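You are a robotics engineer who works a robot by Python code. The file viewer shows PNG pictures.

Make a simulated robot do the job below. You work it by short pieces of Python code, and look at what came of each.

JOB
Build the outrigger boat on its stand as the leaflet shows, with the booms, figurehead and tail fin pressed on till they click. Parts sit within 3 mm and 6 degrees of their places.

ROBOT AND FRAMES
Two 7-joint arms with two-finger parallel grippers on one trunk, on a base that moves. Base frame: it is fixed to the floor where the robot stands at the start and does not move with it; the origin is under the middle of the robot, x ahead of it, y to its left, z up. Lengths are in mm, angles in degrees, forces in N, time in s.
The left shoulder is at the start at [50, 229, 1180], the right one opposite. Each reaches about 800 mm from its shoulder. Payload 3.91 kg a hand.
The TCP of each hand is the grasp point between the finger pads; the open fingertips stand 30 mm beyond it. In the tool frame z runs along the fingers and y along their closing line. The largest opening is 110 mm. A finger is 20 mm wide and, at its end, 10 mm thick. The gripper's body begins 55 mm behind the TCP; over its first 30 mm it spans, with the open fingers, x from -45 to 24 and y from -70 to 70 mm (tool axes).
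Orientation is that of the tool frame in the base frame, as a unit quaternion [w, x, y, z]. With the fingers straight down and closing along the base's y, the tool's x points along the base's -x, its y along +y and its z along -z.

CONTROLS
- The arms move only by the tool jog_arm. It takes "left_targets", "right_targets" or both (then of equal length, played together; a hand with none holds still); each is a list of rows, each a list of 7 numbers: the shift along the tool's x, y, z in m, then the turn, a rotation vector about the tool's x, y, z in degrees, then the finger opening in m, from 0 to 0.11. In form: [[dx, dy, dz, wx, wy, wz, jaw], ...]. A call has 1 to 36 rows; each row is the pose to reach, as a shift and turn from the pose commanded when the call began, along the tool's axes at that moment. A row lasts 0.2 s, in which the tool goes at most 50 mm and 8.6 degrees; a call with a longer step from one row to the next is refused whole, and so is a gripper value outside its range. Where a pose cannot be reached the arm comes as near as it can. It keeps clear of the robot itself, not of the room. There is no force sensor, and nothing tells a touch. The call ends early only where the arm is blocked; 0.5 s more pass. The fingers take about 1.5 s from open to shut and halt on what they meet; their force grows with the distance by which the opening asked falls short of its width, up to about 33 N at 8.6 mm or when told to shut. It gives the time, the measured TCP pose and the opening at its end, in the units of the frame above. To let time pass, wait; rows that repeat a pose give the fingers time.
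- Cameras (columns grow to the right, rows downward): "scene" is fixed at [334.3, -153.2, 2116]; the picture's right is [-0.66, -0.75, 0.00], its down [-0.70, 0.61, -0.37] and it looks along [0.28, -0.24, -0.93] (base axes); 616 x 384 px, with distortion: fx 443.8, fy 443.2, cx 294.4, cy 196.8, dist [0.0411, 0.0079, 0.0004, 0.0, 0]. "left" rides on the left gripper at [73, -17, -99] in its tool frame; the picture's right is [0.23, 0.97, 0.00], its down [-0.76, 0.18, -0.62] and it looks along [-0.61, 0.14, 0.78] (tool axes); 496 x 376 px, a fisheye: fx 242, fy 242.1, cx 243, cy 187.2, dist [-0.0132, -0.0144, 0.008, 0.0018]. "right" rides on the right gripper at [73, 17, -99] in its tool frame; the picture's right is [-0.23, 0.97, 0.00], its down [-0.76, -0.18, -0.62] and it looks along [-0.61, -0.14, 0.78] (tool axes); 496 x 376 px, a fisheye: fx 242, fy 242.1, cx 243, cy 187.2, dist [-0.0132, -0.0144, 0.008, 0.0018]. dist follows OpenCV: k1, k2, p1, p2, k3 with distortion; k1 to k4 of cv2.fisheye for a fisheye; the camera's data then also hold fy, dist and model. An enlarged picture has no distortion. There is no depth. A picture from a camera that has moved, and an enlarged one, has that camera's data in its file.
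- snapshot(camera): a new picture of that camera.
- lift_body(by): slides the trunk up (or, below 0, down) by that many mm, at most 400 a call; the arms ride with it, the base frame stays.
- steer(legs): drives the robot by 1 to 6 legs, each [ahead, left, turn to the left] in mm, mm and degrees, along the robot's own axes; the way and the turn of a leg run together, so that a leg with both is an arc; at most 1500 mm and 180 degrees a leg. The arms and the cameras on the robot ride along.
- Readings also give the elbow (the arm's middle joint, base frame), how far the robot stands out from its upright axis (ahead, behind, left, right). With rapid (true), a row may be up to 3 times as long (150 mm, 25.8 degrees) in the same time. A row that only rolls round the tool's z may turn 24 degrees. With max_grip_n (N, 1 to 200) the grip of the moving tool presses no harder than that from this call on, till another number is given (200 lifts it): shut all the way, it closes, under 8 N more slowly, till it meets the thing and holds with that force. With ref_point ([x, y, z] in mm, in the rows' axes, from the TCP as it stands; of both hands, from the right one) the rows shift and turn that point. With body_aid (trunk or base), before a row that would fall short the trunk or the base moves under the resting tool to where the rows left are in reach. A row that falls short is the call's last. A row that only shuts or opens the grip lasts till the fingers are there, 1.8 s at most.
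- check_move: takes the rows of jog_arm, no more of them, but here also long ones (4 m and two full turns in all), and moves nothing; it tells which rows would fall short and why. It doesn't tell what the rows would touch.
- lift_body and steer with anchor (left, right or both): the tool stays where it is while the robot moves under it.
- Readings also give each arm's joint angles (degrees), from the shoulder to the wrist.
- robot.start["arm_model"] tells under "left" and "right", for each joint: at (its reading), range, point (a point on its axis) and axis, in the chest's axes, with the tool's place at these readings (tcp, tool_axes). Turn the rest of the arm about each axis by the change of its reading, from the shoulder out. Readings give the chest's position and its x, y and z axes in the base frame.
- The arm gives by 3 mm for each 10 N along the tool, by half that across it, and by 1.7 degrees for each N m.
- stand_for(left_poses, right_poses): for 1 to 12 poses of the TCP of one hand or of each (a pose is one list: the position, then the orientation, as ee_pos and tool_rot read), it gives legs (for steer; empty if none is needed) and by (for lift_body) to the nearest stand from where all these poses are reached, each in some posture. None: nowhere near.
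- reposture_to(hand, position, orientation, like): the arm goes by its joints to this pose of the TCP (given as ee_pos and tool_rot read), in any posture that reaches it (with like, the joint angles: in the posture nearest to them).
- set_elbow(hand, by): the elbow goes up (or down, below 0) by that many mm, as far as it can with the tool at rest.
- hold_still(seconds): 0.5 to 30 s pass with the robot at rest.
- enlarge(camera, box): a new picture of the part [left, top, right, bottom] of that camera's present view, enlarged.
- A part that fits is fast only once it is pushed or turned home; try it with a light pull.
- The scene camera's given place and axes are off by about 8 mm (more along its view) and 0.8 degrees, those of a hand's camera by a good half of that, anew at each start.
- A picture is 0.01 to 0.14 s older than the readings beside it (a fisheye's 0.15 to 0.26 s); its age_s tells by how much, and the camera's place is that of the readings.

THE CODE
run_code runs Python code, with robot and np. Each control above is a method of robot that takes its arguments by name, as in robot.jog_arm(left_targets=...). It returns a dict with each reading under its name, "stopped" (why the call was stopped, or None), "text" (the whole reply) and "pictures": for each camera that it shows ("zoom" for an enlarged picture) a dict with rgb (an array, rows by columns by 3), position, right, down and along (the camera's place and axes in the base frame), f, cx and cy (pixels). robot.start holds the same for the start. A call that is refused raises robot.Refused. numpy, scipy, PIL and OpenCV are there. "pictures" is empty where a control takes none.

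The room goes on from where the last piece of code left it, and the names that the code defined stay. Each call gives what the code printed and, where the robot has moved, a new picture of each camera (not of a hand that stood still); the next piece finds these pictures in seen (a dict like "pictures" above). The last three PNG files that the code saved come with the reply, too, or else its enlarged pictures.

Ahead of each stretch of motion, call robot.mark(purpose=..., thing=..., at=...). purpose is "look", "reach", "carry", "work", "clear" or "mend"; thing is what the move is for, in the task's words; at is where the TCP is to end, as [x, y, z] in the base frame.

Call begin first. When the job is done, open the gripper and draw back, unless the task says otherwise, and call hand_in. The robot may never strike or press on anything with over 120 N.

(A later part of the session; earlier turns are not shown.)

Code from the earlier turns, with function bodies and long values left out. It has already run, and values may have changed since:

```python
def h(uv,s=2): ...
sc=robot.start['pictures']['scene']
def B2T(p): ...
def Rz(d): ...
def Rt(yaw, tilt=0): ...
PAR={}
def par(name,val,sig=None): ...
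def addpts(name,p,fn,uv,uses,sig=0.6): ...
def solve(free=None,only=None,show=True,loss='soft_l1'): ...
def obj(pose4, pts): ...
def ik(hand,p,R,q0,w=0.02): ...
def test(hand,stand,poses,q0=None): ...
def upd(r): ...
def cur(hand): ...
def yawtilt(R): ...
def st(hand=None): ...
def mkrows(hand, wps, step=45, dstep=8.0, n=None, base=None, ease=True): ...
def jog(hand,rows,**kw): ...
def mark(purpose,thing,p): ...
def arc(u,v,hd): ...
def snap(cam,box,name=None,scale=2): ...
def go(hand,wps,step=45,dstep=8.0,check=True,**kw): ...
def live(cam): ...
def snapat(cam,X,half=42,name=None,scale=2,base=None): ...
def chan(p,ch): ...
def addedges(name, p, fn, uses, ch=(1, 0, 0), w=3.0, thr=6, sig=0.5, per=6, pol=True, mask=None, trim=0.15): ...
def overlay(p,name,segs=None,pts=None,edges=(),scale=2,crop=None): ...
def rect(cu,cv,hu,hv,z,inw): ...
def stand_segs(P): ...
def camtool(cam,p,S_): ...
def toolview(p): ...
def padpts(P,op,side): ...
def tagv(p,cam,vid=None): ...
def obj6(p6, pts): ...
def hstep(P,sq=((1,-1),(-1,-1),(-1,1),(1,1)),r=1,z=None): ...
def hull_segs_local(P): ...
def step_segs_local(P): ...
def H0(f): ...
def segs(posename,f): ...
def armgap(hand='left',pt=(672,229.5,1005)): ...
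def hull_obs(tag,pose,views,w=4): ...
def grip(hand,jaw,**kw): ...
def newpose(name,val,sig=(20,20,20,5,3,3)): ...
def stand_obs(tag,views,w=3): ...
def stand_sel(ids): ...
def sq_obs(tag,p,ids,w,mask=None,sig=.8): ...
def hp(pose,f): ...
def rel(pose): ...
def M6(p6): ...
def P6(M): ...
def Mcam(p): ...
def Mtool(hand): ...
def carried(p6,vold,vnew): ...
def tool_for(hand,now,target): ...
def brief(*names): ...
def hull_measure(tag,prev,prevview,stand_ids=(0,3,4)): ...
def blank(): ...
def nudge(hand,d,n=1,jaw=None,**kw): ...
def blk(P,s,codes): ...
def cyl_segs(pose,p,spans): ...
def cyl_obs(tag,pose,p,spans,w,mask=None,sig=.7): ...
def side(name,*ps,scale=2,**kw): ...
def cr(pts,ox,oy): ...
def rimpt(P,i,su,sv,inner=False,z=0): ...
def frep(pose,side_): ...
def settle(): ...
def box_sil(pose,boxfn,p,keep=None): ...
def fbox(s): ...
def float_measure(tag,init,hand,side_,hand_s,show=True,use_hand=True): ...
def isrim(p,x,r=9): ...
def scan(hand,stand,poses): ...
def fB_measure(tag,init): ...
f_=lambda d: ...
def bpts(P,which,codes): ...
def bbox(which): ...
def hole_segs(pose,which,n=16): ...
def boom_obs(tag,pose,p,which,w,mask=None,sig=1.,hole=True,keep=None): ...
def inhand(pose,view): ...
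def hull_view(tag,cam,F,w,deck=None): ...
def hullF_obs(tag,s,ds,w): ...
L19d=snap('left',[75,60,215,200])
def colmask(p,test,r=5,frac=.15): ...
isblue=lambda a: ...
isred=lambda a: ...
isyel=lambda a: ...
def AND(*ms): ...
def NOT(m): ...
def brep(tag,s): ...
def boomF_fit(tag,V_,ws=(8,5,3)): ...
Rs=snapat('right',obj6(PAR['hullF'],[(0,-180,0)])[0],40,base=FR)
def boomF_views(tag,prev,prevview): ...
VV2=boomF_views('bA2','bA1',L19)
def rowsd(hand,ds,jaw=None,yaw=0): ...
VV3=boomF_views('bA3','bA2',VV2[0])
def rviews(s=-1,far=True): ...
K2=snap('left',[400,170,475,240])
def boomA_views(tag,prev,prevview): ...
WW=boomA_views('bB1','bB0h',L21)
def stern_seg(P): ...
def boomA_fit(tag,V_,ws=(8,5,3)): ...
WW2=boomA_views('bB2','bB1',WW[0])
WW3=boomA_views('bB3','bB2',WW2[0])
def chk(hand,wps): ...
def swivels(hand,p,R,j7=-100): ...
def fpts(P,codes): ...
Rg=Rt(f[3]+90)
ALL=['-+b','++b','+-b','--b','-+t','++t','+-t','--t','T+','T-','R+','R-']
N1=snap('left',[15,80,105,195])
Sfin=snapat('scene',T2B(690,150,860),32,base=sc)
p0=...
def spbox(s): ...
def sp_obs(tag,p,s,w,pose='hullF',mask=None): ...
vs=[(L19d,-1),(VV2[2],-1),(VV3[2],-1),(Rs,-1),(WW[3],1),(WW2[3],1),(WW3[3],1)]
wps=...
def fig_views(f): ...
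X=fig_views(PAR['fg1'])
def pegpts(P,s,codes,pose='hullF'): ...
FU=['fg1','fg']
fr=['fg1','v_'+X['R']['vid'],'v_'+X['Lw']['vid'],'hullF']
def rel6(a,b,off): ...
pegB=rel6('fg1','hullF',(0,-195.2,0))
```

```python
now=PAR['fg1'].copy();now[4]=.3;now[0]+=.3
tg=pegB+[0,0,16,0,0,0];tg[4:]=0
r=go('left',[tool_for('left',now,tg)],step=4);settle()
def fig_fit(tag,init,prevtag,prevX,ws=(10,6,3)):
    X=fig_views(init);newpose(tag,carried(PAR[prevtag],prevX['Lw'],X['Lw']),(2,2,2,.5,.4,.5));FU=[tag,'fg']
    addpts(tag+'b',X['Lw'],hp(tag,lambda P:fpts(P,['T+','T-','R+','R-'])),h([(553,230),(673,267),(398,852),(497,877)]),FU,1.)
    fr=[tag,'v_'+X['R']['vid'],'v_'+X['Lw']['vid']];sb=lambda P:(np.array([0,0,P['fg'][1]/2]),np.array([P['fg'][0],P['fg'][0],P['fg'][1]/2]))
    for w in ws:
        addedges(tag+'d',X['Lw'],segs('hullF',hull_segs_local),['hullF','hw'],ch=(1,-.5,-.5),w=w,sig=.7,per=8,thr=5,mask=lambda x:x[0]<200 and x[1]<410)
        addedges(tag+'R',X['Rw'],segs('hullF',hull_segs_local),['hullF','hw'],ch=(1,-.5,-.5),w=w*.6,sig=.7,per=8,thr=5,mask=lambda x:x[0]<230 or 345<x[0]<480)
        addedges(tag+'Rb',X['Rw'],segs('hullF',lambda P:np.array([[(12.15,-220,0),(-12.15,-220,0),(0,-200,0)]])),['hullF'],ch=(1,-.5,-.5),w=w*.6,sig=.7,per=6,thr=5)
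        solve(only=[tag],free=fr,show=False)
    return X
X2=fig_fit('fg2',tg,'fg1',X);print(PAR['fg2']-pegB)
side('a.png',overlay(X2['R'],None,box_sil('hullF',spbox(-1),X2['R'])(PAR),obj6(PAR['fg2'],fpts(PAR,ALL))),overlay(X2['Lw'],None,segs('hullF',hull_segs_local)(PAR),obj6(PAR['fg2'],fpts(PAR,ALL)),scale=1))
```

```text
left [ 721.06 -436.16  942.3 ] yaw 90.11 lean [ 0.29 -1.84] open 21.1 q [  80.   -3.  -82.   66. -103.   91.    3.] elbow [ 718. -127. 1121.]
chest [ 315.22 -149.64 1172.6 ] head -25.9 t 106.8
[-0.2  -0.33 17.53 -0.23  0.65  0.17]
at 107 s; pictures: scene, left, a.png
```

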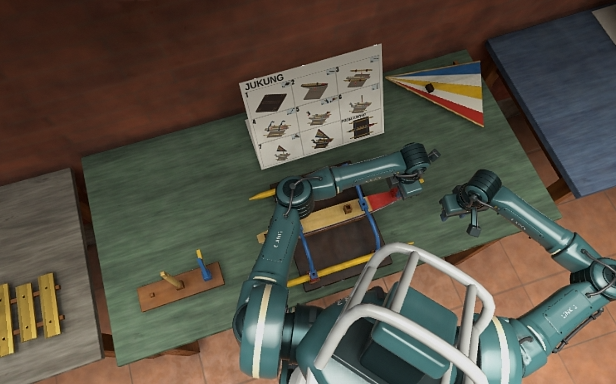

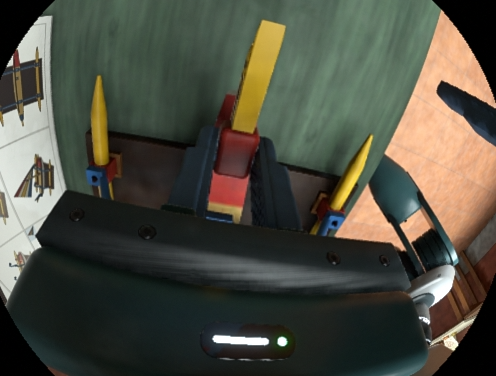

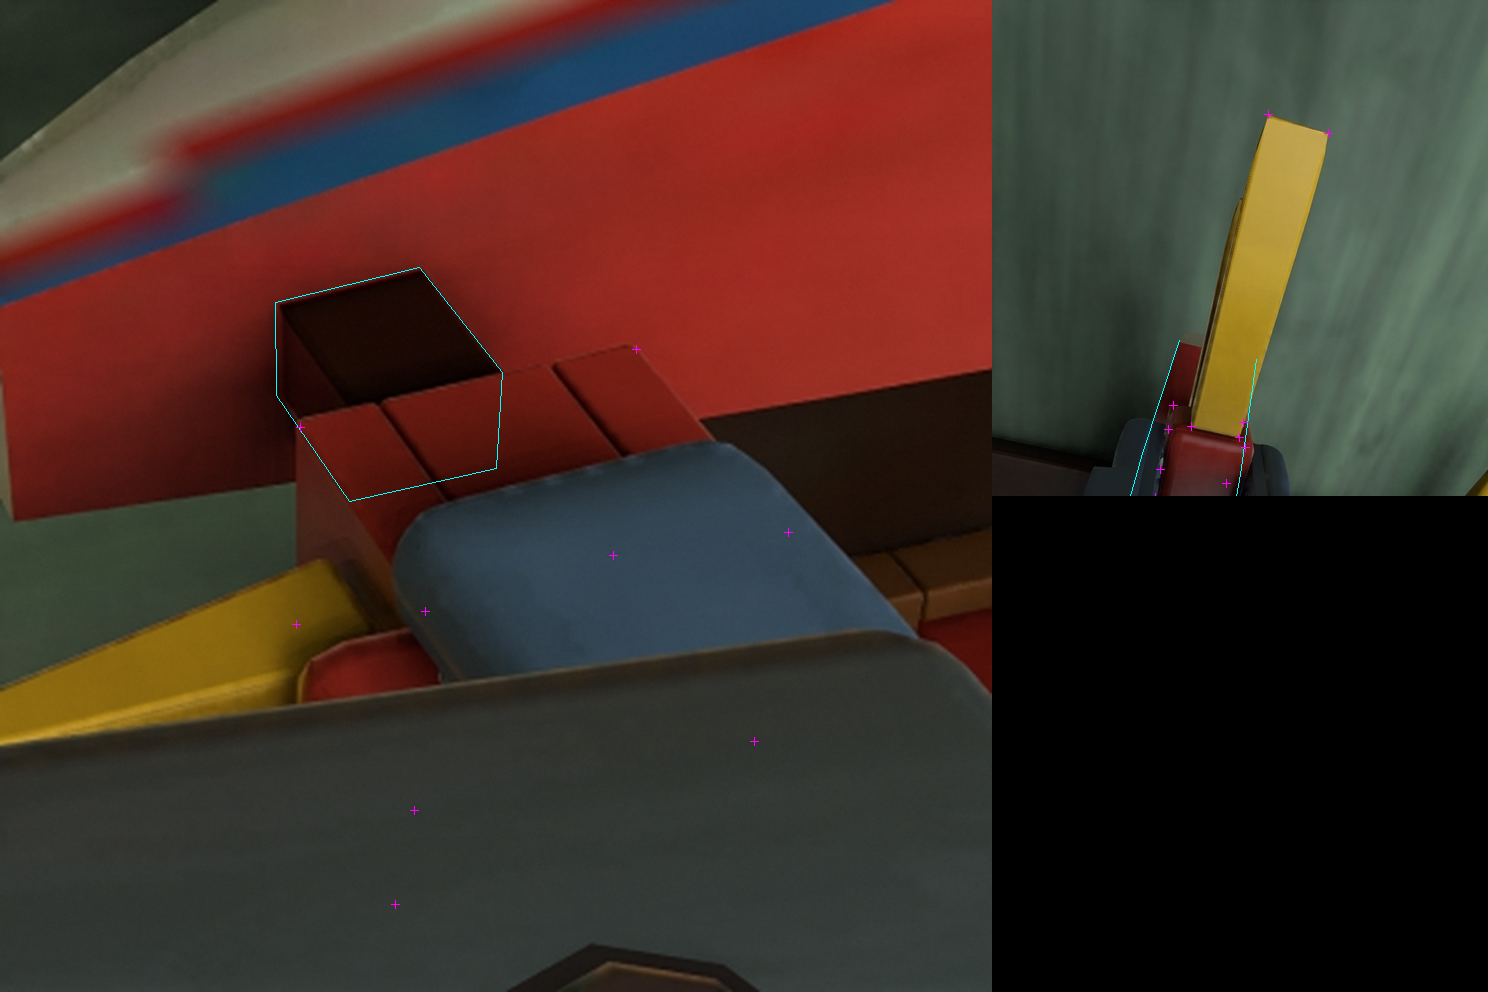

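```python
boxR=None
def bowview():
    FR=live('right');return snapat('right',obj6(PAR['hullF'],[(0,-195,5)])[0],30,base=FR),snapat('right',obj6(PAR['hullF'],[(-16,-70,-52)])[0],16,base=FR)
def bowshow(name,v,f=None):
    side(name,overlay(v[0],None,segs('hullF',hull_segs_local)(PAR),obj6(np.r_[pegB[:3],pegB[3],0,0],fpts(PAR,['--b','-+b'])),scale=2,crop=(0,100,992,800)),overlay(v[1],None,np.array([obj6(PAR['hullF'],[(-16,-100,-48),(-16,0,-48)])]),scale=1))
r=jog('left',rowsd('left',[(.2,.2,-3),(.2,.2,-7),(.2,.2,-10.5),(.2,.2,-13)]));st('left');settle();st('left')
bv=bowview();bowshow('a.png',bv)
```

```text
left [ 720.52 -436.17  931.6 ] yaw 90.11 lean [ 0.23 -1.94] open 21.1 q [  79.   -3.  -83.   65. -104.   90.    3.] elbow [ 718. -130. 1112.]
chest [ 314.86 -149.57 1172.7 ] head -25.9 t 108.4
left [ 720.56 -436.26  931.5 ] yaw 90.11 lean [ 0.23 -1.94] open 21.1 q [  79.   -3.  -83.   65. -104.   90.    3.] elbow [ 718. -130. 1112.]
chest [ 314.86 -149.57 1172.7 ] head -25.9 t 108.9
at 109 s; pictures: scene, left, a.png
```

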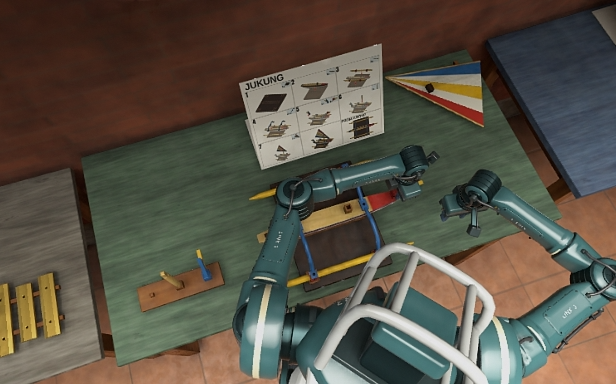

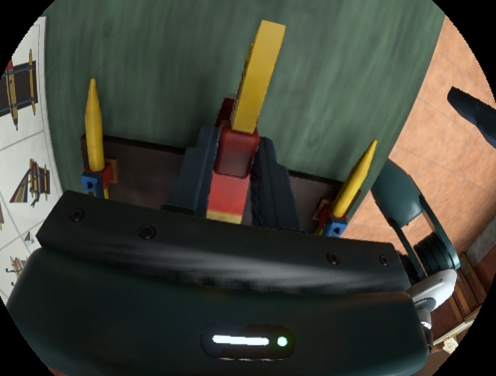

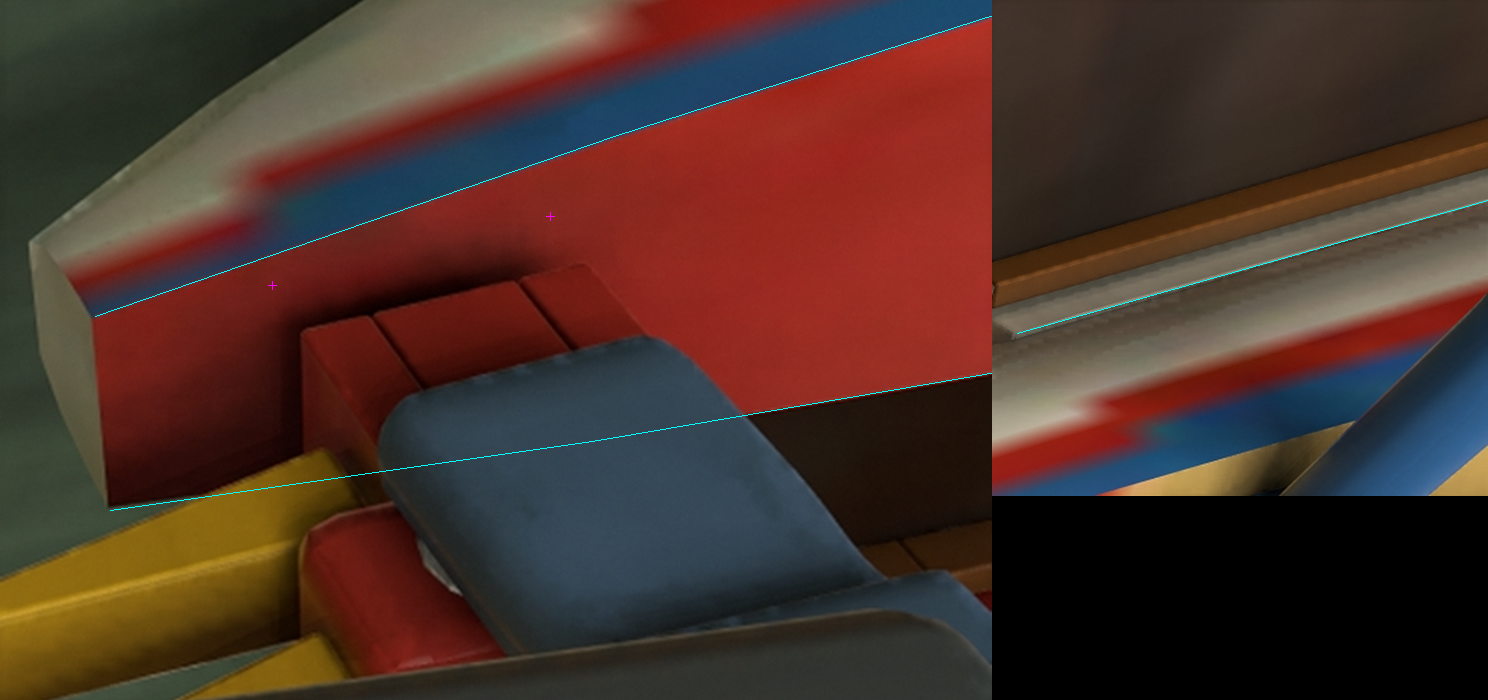

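```python
mark('work','figurehead',(720.6,-436.2,925.5))
r=jog('left',rowsd('left',[(0,0,-3.5)]));settle();st('left')
bv=bowview();bowshow('a.png',bv)
```

```text
left [ 719.8  -437.55  928.1 ] yaw 90.11 lean [ 0.39 -2.32] open 21.1 q [  78.   -3.  -83.   65. -104.   90.    3.] elbow [ 717. -128. 1111.]
chest [ 314.81 -149.7  1172.7 ] head -25.9 t 110.0
at 110 s; pictures: scene, a.png
```

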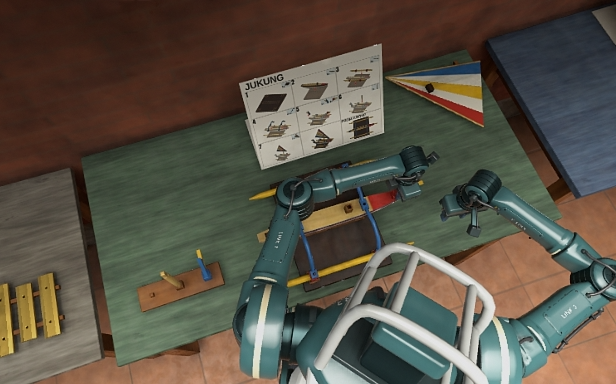

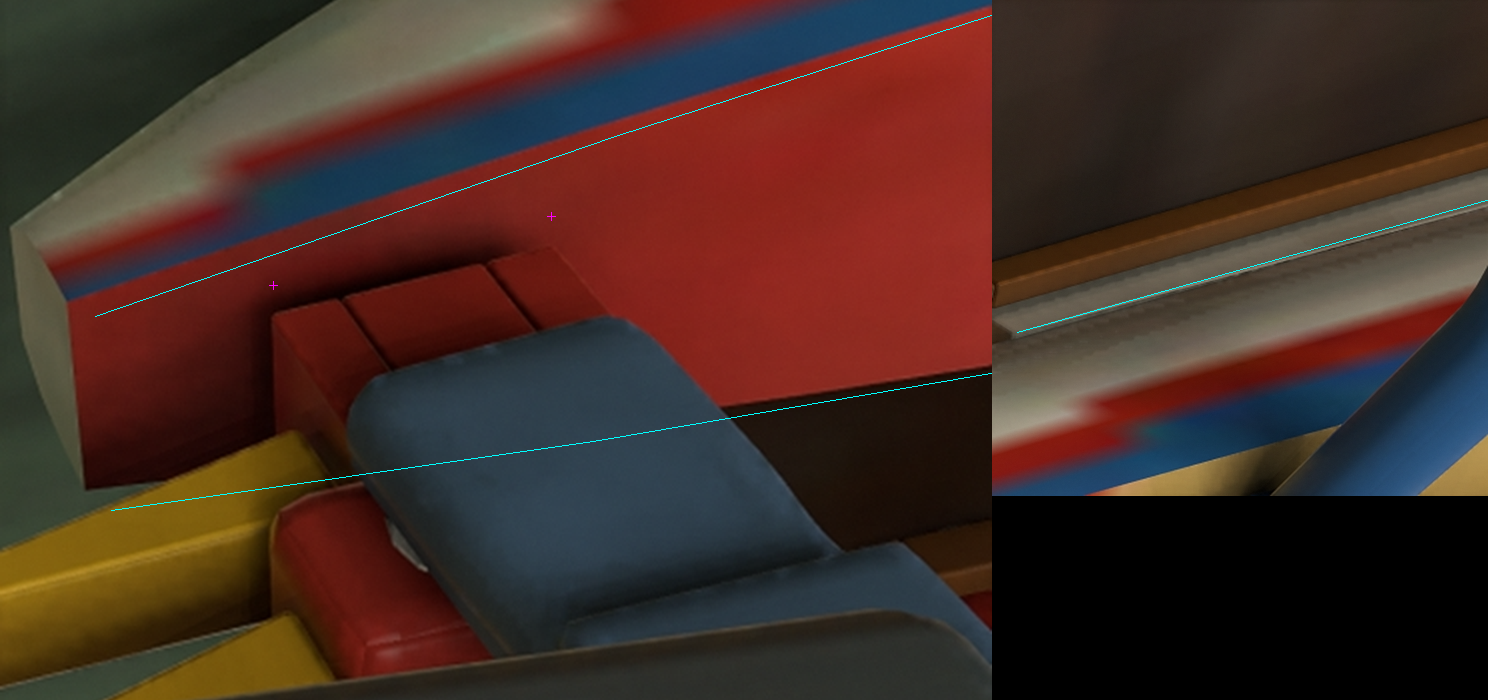

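```python
r=jog('left',rowsd('left',[(0,0,4)]));settle();st('left')
bv=bowview();bowshow('a.png',bv)
for az,tl in ((0,40),(0,50),(20,40),(20,50),(35,45)):
    R=Rz(az)@Rt(0,tl);tip=np.array([714,-232,878]);p=tip-30*B2T(R[:,2])
    print(az,tl,p);swivels('right',p,R,-80)
```

```text
left [ 720.48 -436.08  930.4 ] yaw 90.21 lean [ 0.2  -1.78] open 21.1 q [  79.   -3.  -83.   65. -104.   90.    3.] elbow [ 716. -128. 1113.]
chest [ 314.92 -149.44 1172.6 ] head -25.9 t 110.9
0 40 [ 694.72 -232.    900.98]
[ 127.  -26. -140.  114. -138.   40.  -33.] [ 530. -341. 1323.]
[  97.   -1. -120.  114. -141.   67.  -70.] [ 549. -490. 1200.]
[  72.    8. -100.  114. -151.   82.  -93.] [ 515. -526. 1074.]
[  48.    8.  -80.  114. -166.   91. -116.] [ 460. -499.  968.]
[  23.   -1.  -60.  114. -184.   94. -143.] [ 389. -412.  892.]
[  -7.  -26.  -40.  114. -209.   82. -181.] [ 310. -235.  901.]
0 50 [ 691.02 -232.    897.28]
[ 119.  -25. -140.  117. -149.   58.  -29.] [ 546. -358. 1292.]
[  89.    1. -120.  117. -158.   77.  -67.] [ 545. -500. 1155.]
[  64.   10. -100.  117. -169.   84.  -94.] [ 494. -528. 1033.]
[  40.   10.  -80.  117. -182.   86. -118.] [ 425. -495.  937.]
[  15.    1.  -60.  117. -196.   82. -145.] [ 346. -404.  875.]
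[ -16.  -25.  -40.  117. -209.   66. -184.] [ 269. -224.  903.]
20 40 [ 695.88 -238.6   900.98]
[ 119.  -11. -140.  116. -157.   35.  -50.] [ 537. -430. 1304.]
[  96.    9. -120.  116. -145.   51.  -90.] [ 526. -537. 1193.]
[  74.   16. -100.  116. -147.   64. -113.] [ 492. -565. 1084.]
[  52.   16.  -80.  116. -153.   75. -133.] [ 448. -544.  989.]
[  30.    9.  -60.  116. -163.   84. -155.] [ 396. -475.  911.]
[   7.  -11.  -40.  116. -180.   89. -186.] [ 340. -335.  875.]
20 50 [ 692.4  -239.86  897.28]
[ 111.   -7. -140.  119. -171.   49.  -47.] [ 545. -461. 1266.]
[  88.   13. -120.  119. -165.   56.  -84.] [ 514. -556. 1153.]
[  67.   20. -100.  119. -164.   62. -110.] [ 467. -575. 1052.]
[  45.   20.  -80.  119. -166.   67. -132.] [ 416. -550.  966.]
[  24.   13.  -60.  119. -170.   72. -156.] [ 359. -481.  897.]
[   2.   -7.  -40.  119. -178.   75. -187.] [ 303. -344.  867.]
35 45 [ 696.62 -244.17  899.21]
[ 112.    0. -140.  116. -176.   29.  -58.] [ 530. -493. 1274.]
[  92.   16. -120.  116. -152.   37. -105.] [ 502. -573. 1175.]
[  73.   23. -100.  116. -145.   48. -131.] [ 466. -592. 1082.]
[  53.   23.  -80.  116. -145.   59. -150.] [ 427. -574.  999.]
[  33.   16.  -60.  116. -149.   70. -168.] [ 386. -517.  925.]
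[  14.    0.  -40.  116. -158.   82. -192.] [ 345. -404.  875.]
at 111 s; pictures: scene, a.png
```

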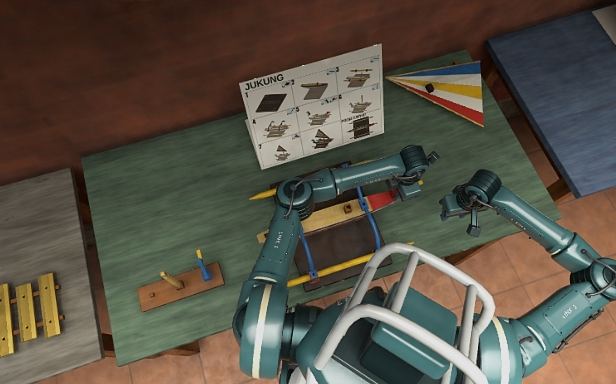

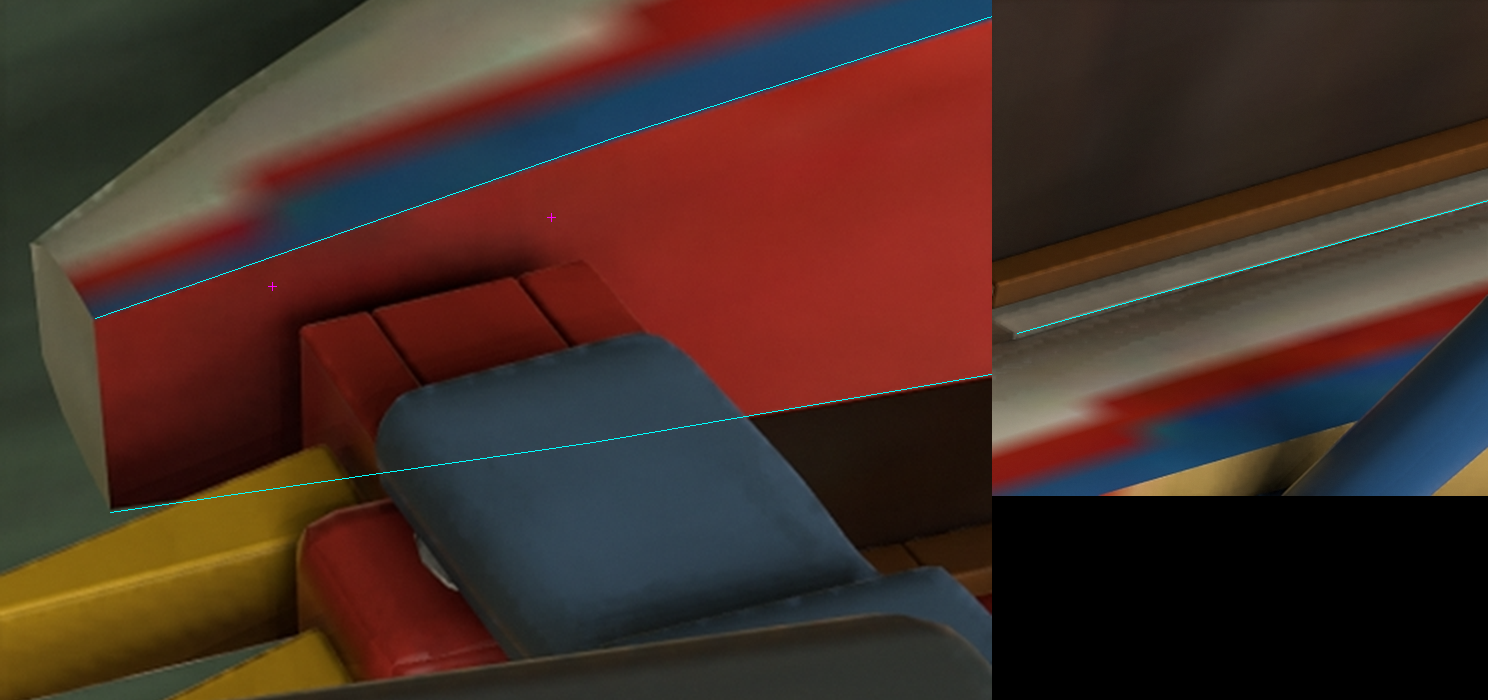

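```python
Rh=Rz(10)@Rt(0,42);Hh=np.array([706,-234,906.5])
mark('reach','hull',Hh)
wps=[((582,-455,966),Rz(-2)@Rt(0,18),30),((608,-335,966),Rz(6)@Rt(0,35),20),((668,-248,940),Rh,14),(Hh+[-2,0,5],Rh,14)]
r=go('right',wps,step=40);settle();st('right')
FR=live('right');a=snapat('right',obj6(PAR['hullF'],[(0,-195,12)])[0],25,base=FR);b=snapat('right',obj6(PAR['hullF'],[(0,195,12)])[0],25,base=FR);c=snap('right',[190,100,310,220])
side('a.png',a,overlay(c,None,segs('hullF',hull_segs_local)(PAR),scale=1),b,scale=1)
```

```text
right [ 705.4  -234.79  914.1 ] yaw 9.56 lean [38.06  6.88] open 14.6 q [  69.   13.  -95.  115. -153.   75. -107.] elbow [ 496. -544. 1061.]
chest [ 313.59 -149.89 1171.6 ] head -25.9 t 113.7
right [ 705.3  -235.05  914.2 ] yaw 9.50 lean [37.91  6.68] open 14.6 q [  69.   13.  -95.  115. -153.   75. -107.] elbow [ 494. -549. 1060.]
chest [ 313.59 -149.89 1171.6 ] head -25.9 t 114.2
at 114 s; pictures: scene, right, a.png
```

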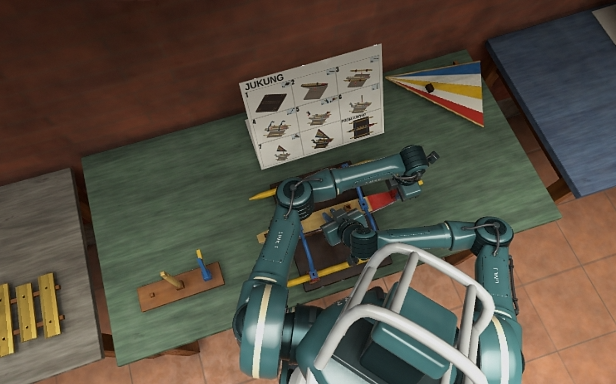

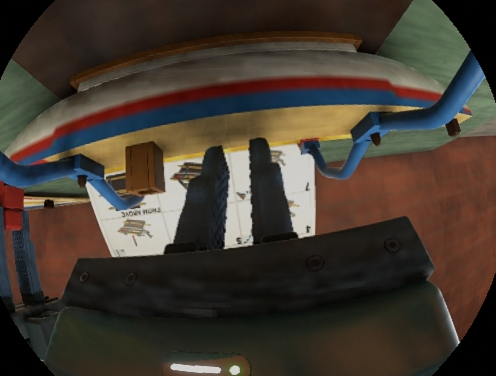

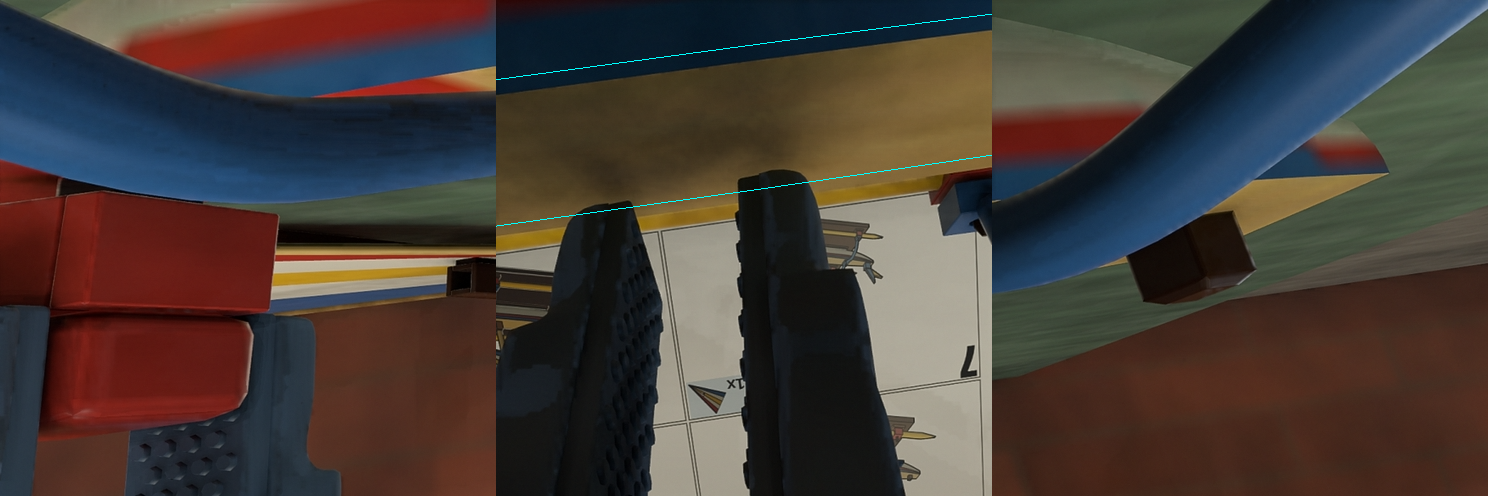

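```python
mark('work','hull',Hh)
r=jog('right',rowsd('right',[(0,0,-5),(0,0,-9.5),(0,0,-13)]));settle();st()
def holdview(name):
    FR=live('right');a=snapat('right',obj6(PAR['hullF'],[(-5,-195,8)])[0],22,base=FR);k=snap('right',[60,0,380,110]);b=snapat('right',obj6(PAR['hullF'],[(0,195,12)])[0],25,base=FR)
    side(name,overlay(a,None,scale=1),overlay(k,None,np.array([obj(PAR['stand'],[(-16,-100,6.7),(-16,100,6.7)]),obj(PAR['stand'],[(-21.6,-105,0),(-21.6,105,0)])]),scale=2,crop=(0,250,992,746)));return a,k,b
hv=holdview('a.png')
```

```text
left [ 719.38 -435.78  930.7 ] yaw 90.27 lean [ 0.42 -1.65] open 21.1 q [  79.   -3.  -83.   65. -104.   90.    3.] elbow [ 716. -128. 1113.]
right [ 704.08 -234.48  906.4 ] yaw 9.89 lean [38.54  6.88] open 14.5 q [  68.   13.  -96.  115. -155.   74. -106.] elbow [ 495. -546. 1053.]
chest [ 313.83 -149.68 1172.9 ] head -25.9 t 115.5
at 116 s; pictures: scene, right, a.png
```

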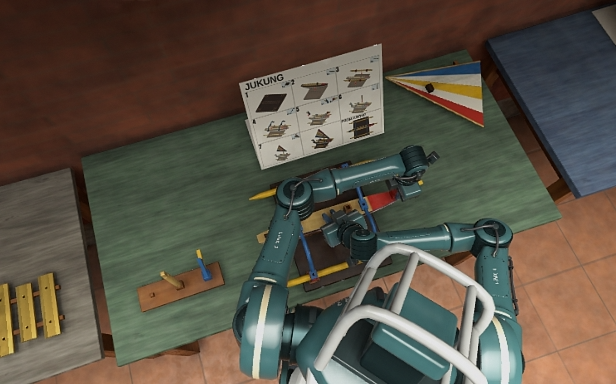

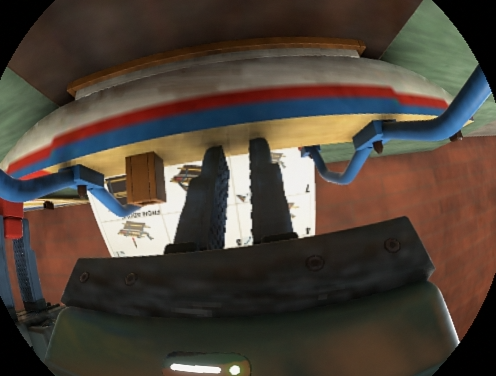

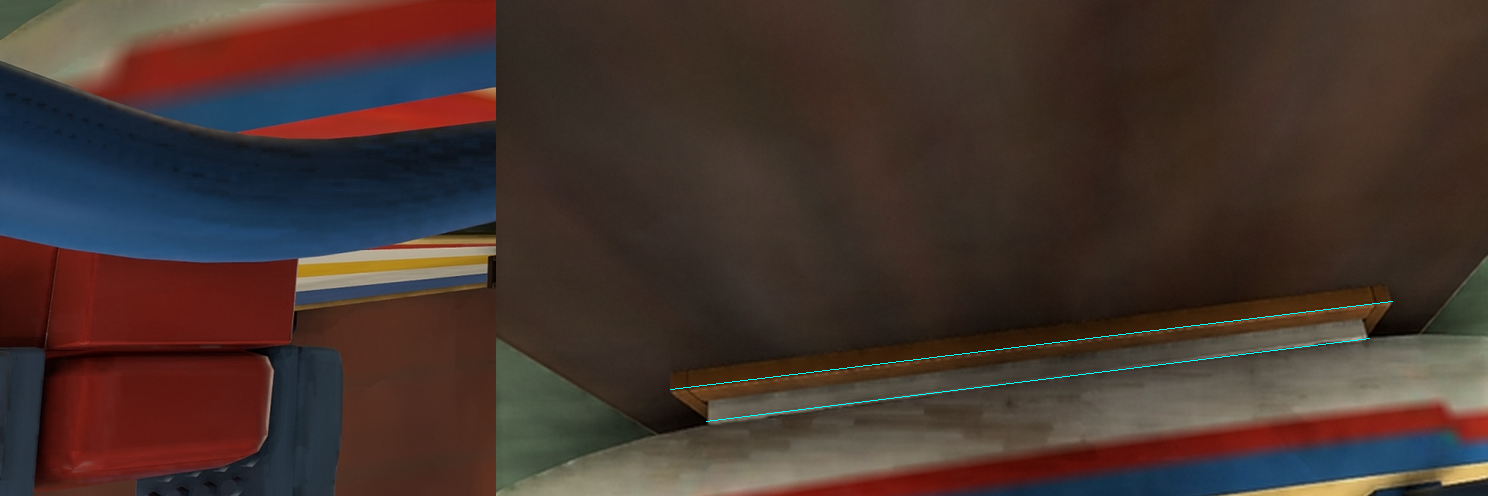

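```python
mark('work','figurehead',(720,-436,925))
r=jog('left',rowsd('left',[(0,0,-3),(0,0,-6)]));settle();st()
hv=holdview('a.png')
```

```text
left [ 720.73 -435.64  927.8 ] yaw 90.05 lean [ 0.19 -1.78] open 21.1 q [  78.   -3.  -83.   65. -104.   90.    3.] elbow [ 716. -127. 1113.]
right [ 703.99 -234.52  906.4 ] yaw 9.80 lean [38.64  6.76] open 14.5 q [  68.   13.  -96.  115. -155.   74. -106.] elbow [ 495. -546. 1053.]
chest [ 313.53 -149.48 1172.8 ] head -25.9 t 116.7
at 117 s; pictures: scene, left, a.png
```

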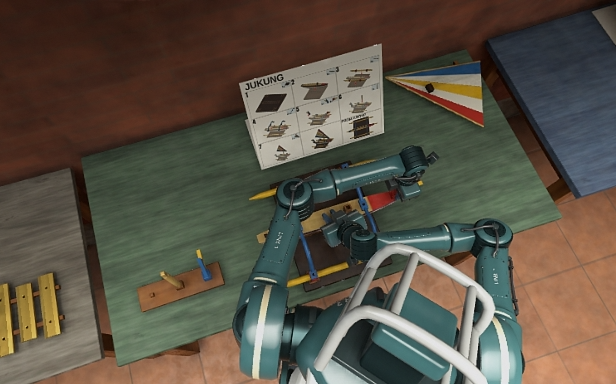

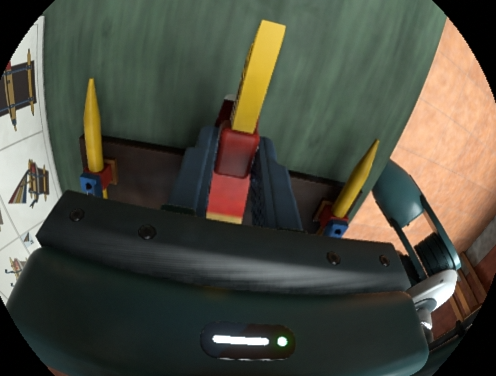

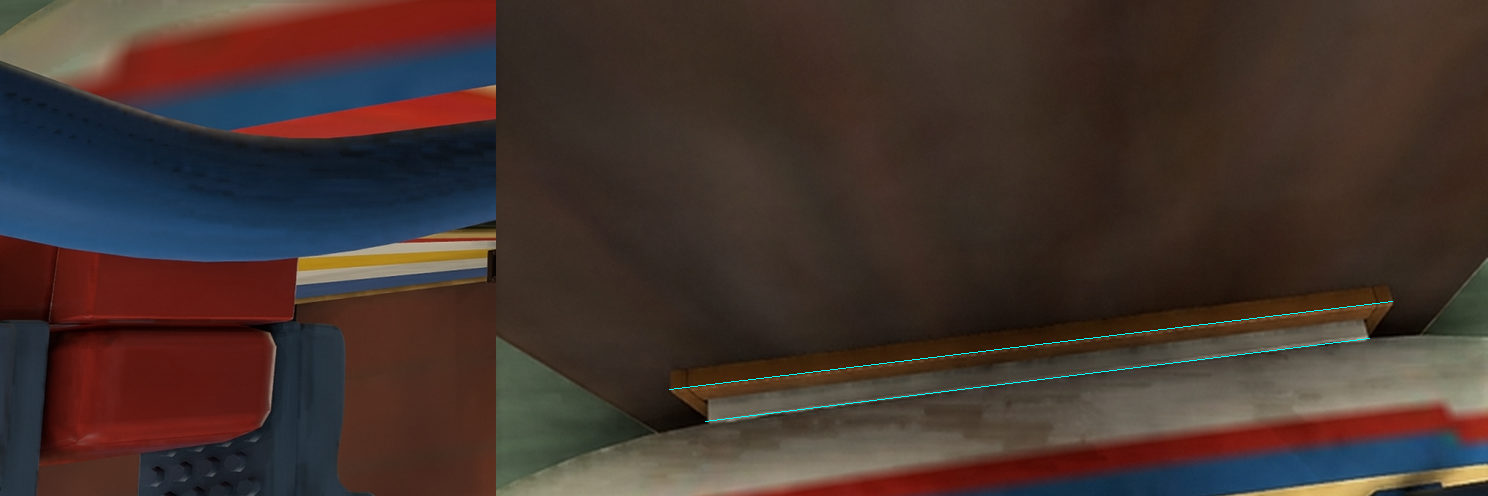

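```python
r=jog('left',rowsd('left',[(0,0,-2.5),(0,0,-5)]));settle();st()
hv=holdview('a.png')
Lw=snap('left',[170,0,330,160]);newpose('fg3',carried(PAR['fg2'],X2['Lw'],Lw),(2,2,2,.5,.4,.5));print(PAR['fg3']-pegB)
overlay(hv[0],'b.png',pts=obj6(np.r_[pegB[:4],0,0],fpts(PAR,['-+t','++t','--t'])),scale=1);
```

```text
left [ 719.47 -435.74  926.  ] yaw 90.05 lean [ 0.29 -1.84] open 21.1 q [  78.   -3.  -83.   65. -104.   90.    3.] elbow [ 716. -133. 1112.]
right [ 703.89 -234.56  906.4 ] yaw 9.95 lean [38.64  6.8 ] open 14.5 q [  68.   13.  -96.  115. -155.   74. -106.] elbow [ 495. -546. 1053.]
chest [ 313.99 -149.29 1172.2 ] head -25.9 t 117.7
[-0.47 -0.25  1.12 -0.18  0.67  0.12]
at 118 s; pictures: scene, a.png, b.png
```

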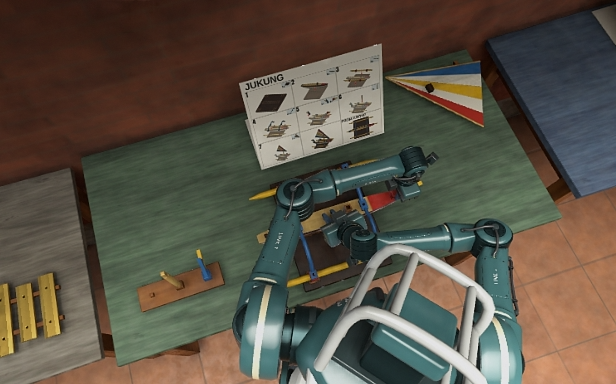

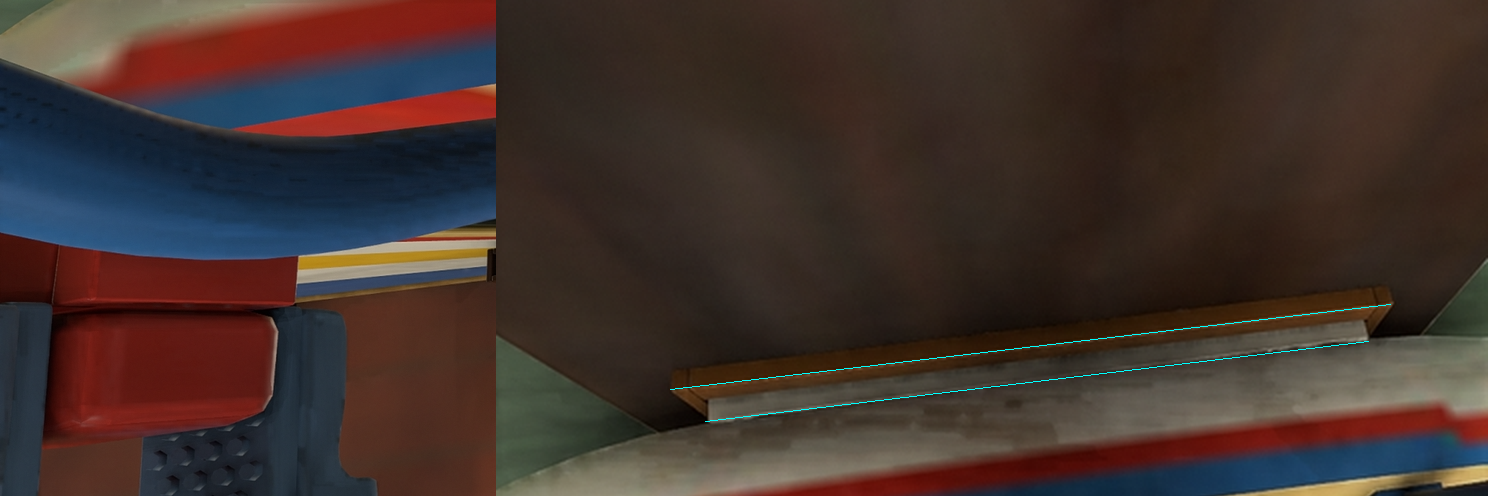

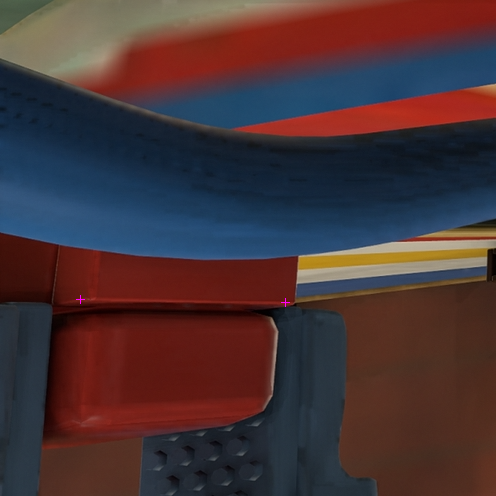

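```python
La=snap('left',[200,70,280,150])
r=jog('left',rowsd('left',[(0,0,5),(0,0,10.5)]));settle();st()
hv=holdview('a.png');Lb=snap('left',[200,70,280,150]);side('b.png',La,Lb,scale=1)
```

```text
left [ 721.05 -435.62  926.4 ] yaw 90.21 lean [ 0.07 -1.56] open 21.1 q [  78.   -3.  -83.   65. -104.   90.    3.] elbow [ 715. -130. 1113.]
right [ 704.04 -234.39  906.7 ] yaw 9.89 lean [38.54  6.88] open 14.5 q [  68.   13.  -96.  115. -155.   75. -106.] elbow [ 491. -545. 1054.]
chest [ 314.78 -150.15 1172.4 ] head -25.9 t 119.0
at 119 s; pictures: scene, a.png, b.png
```

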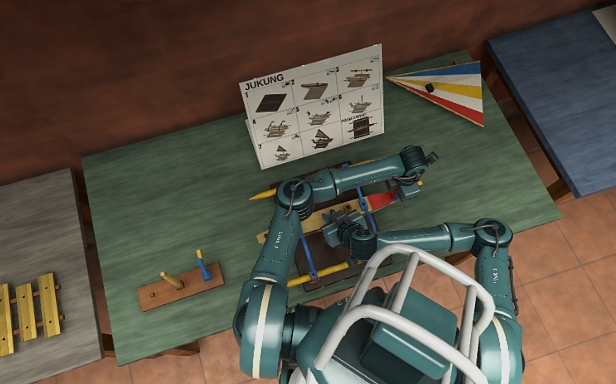

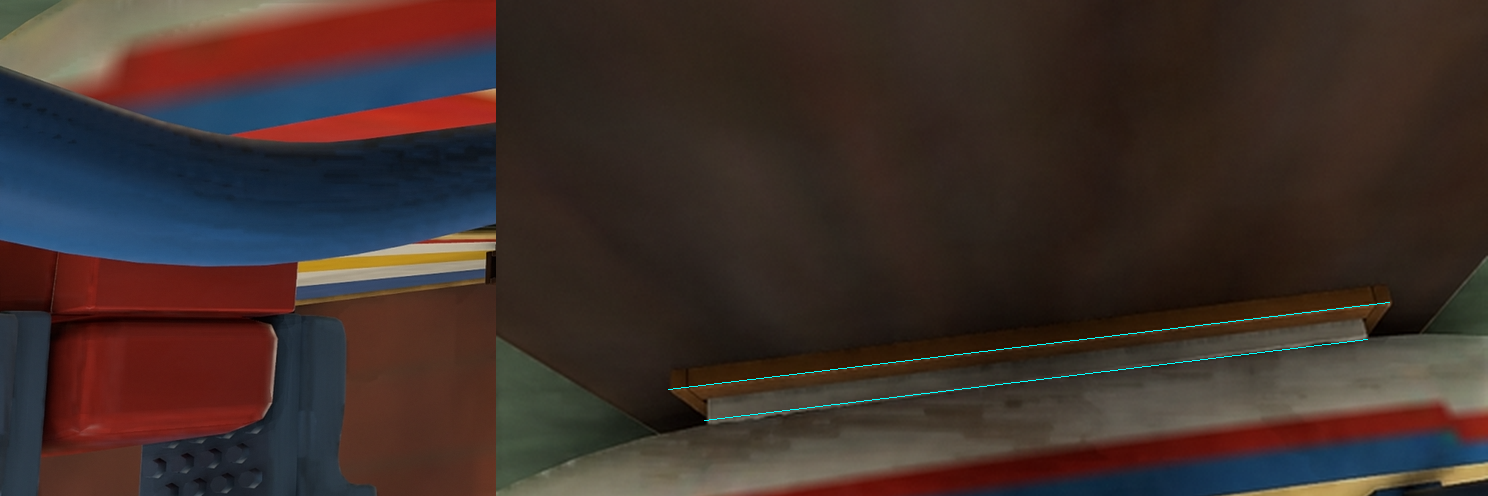

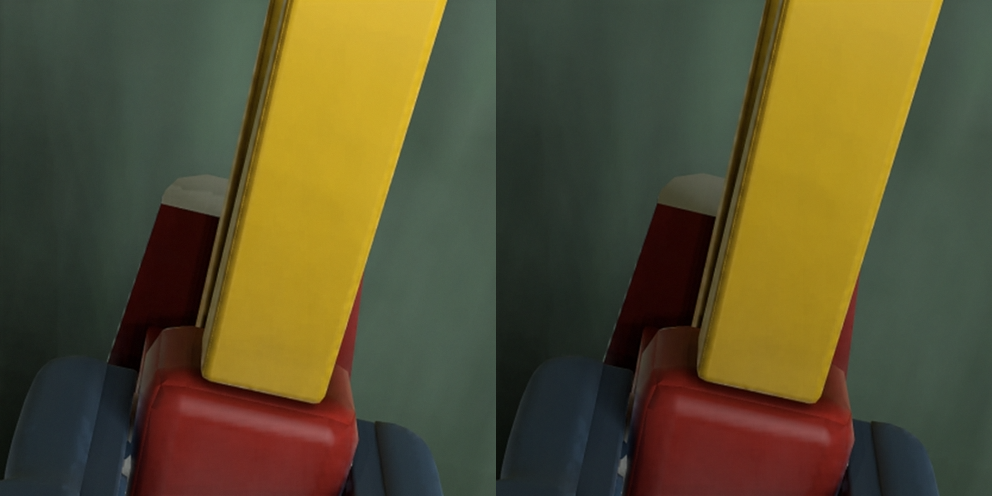

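```python
mark('clear','figurehead',(722,-430,975))
r=jog('left',rowsd('left',[(0,0,-3.5)])+rowsd('left',[(0,0,-3.5)],jaw=36));st('left')
par('fn',[10.71,17.5,4.5,36,94,4.5,-10,25],[.15,1,2,8,8,2,4,4])
def npts(P,codes):
    Q={'fg':P['fn']};return fpts(Q,codes)
newpose('fn0',[672,149,816,-90,0,0],(10,10,1,5,1,2));NU=['fn0','fn']
addpts('fn0a',N1,hp('fn0',lambda P:npts(P,['+-b','--b','-+b','+-t','-+t','T+','T-','R+','R-'])),h([(628,274),(773,308),(807,434),(541,303),(741,471),(257,821),(336,832),(548,345),(617,362)]),NU,1)
addpts('fn0b',Sfin,hp('fn0',lambda P:npts(P,['--b','+-b','T-','T+','R-','R+'])),h([(656,645),(794,596),(497,207),(555,190),(646,574),(712,556)]),NU,1)
addpts('fn0c',K2,hp('fn0',lambda P:npts(P,['-+b','--b','++b','T-','T+','R-'])),h(np.array([(195,197),(88,323),(335,218),(1185,671),(1268,683),(291,445)])+[0,350],3),NU,1)
solve(only=['fn0'],free=NU);blank()
```

```text
left [ 721.65 -436.78  925.5 ] yaw 90.21 lean [ 0.16 -1.62] open 36.5 q [  78.   -3.  -83.   65. -104.   90.    3.] elbow [ 713. -132. 1113.]
chest [ 314.52 -150.04 1172.5 ] head -25.9 t 119.9
fn [10.65 16.95  4.19 31.29 91.79  4.64 -7.76 25.74] +- [0.07 0.33 0.14 1.08 0.52 0.15 0.33 0.35]
fn0 [672.47 150.04 816.07 -89.61   0.29  -2.56] +- [0.13 0.19 0.26 0.51 0.3  0.7 ]
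{'fn0a': 1.91, 'fn0b': 1.69, 'fn0c': 2.59}
at 120 s; pictures: scene, left, z.png
```

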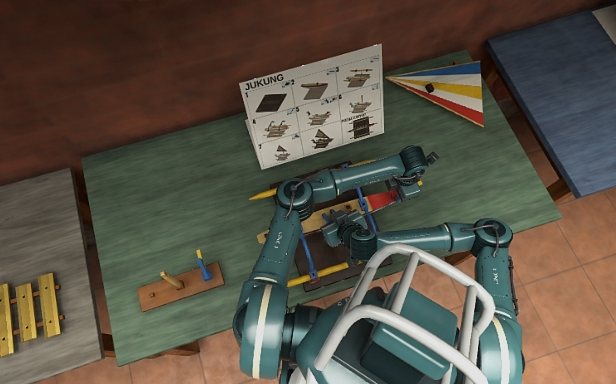

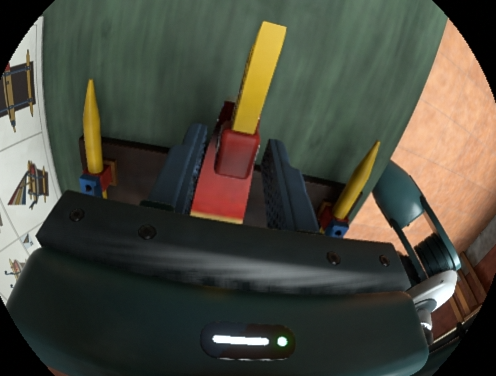

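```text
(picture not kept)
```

```python
f=PAR['fn0'];Rg=Rt(f[3]+90);G=B2T(obj6(f*[1,1,1,1,0,0],[(0,4.5,57)])[0]);print(G)
p0=B2T(cur('left')[0]);R0=cur('left')[1]
mark('reach','tail fin',G)
wps=[(p0+[0,0,36],R0,36),((790,-330,995),Rt(85),36),((815,-100,1000),Rt(60),34),((745,105,985),Rt(12),32),((682,149,955),Rg,32),(G+[0,0,42],Rg,32)]
r=go('left',wps);settle();st()
FL=live('left');N3=snapat('left',obj6(f,[(0,0,30)])[0],48,base=FL)
NALL=['+-b','--b','+-t','--t','T+','T-','R+','R-']
overlay(N3,'a.png',pts=obj6(f,npts(PAR,NALL)));
```

```text
[676.97 150.07 873.07]
left [676.05 150.11 914.9 ] yaw 0.54 lean [ 0.25 -0.07] open 32.4 q [  70.  118.  -92.  138.  -99.   69. -132.] elbow [ 473.  342. 1215.]
chest [ 314.44 -149.86 1168.2 ] head -25.9 t 124.8
left [675.88 150.26 914.9 ] yaw 0.54 lean [ 0.14 -0.09] open 32.4 q [  70.  118.  -92.  138.  -99.   69. -132.] elbow [ 473.  342. 1215.]
right [ 703.99 -234.52  906.4 ] yaw 10.04 lean [38.53  6.92] open 14.7 q [  68.   13.  -96.  115. -154.   75. -107.] elbow [ 495. -547. 1055.]
chest [ 314.35 -149.9  1168.2 ] head -25.9 t 125.3
at 125 s; pictures: scene, left, a.png
```

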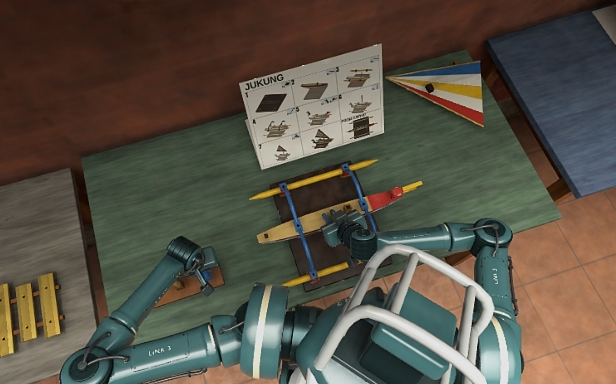

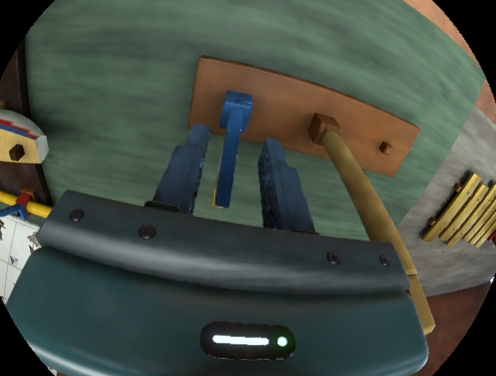

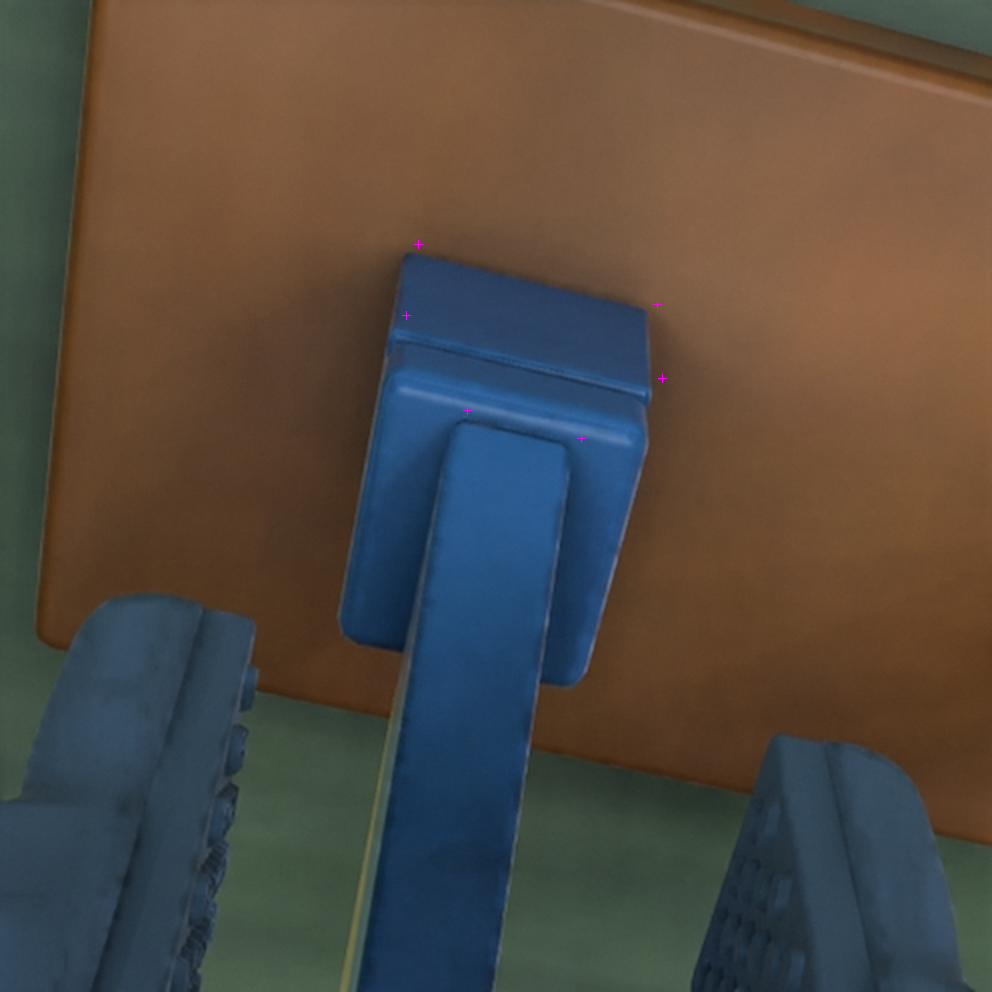

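```python
N3t=snap('left',[185,150,265,230]);M1=snap('left',[295,100,355,160]);M2=snap('left',[390,265,460,345])
addpts('fn0d',N3,hp('fn0',lambda P:npts(P,['+-b','--b','+-t','--t','R+','R-'])),h([(404,253),(648,309),(389,337),(653,399),(457,420),(569,445)]),NU,1.5)
solve(only=['fn0'],free=NU+['v_'+N3['vid'],'v_'+N1['vid'],'v_'+K2['vid']]);Mi=inhand('fn0',N3)
side('a.png',overlay(N3t,None,pts=obj6(PAR['fn0'],npts(PAR,NALL)),scale=1),M1,M2,scale=1)
```

```text
fn [10.67 18.21  4.22 28.95 92.93  4.55 -8.44 26.25] +- [0.06 0.32 0.11 0.78 0.37 0.11 0.23 0.29]
fn0 [672.5  149.4  815.73 -89.59  -0.05  -3.88] +- [0.18 0.18 0.41 0.38 0.22 0.5 ]
v_L57 [ 0.09 -0.48 -0.    0.02  0.01 -0.03] +- [0.34 0.31 0.32 0.05 0.04 0.05]
v_L71 [-0.43 -0.81 -0.94  0.04 -0.06  0.04] +- [0.32 0.23 0.32 0.05 0.05 0.05]
v_L96 [ 0.35 -0.56 -0.12  0.03  0.02  0.01] +- [0.21 0.24 0.38 0.05 0.05 0.05]
{'fn0a': 0.58, 'fn0b': 1.41, 'fn0c': 0.69, 'fn0d': 0.75}
origin in tool [ 3.54 -1.05 99.07]
at 125 s; pictures: a.png
```

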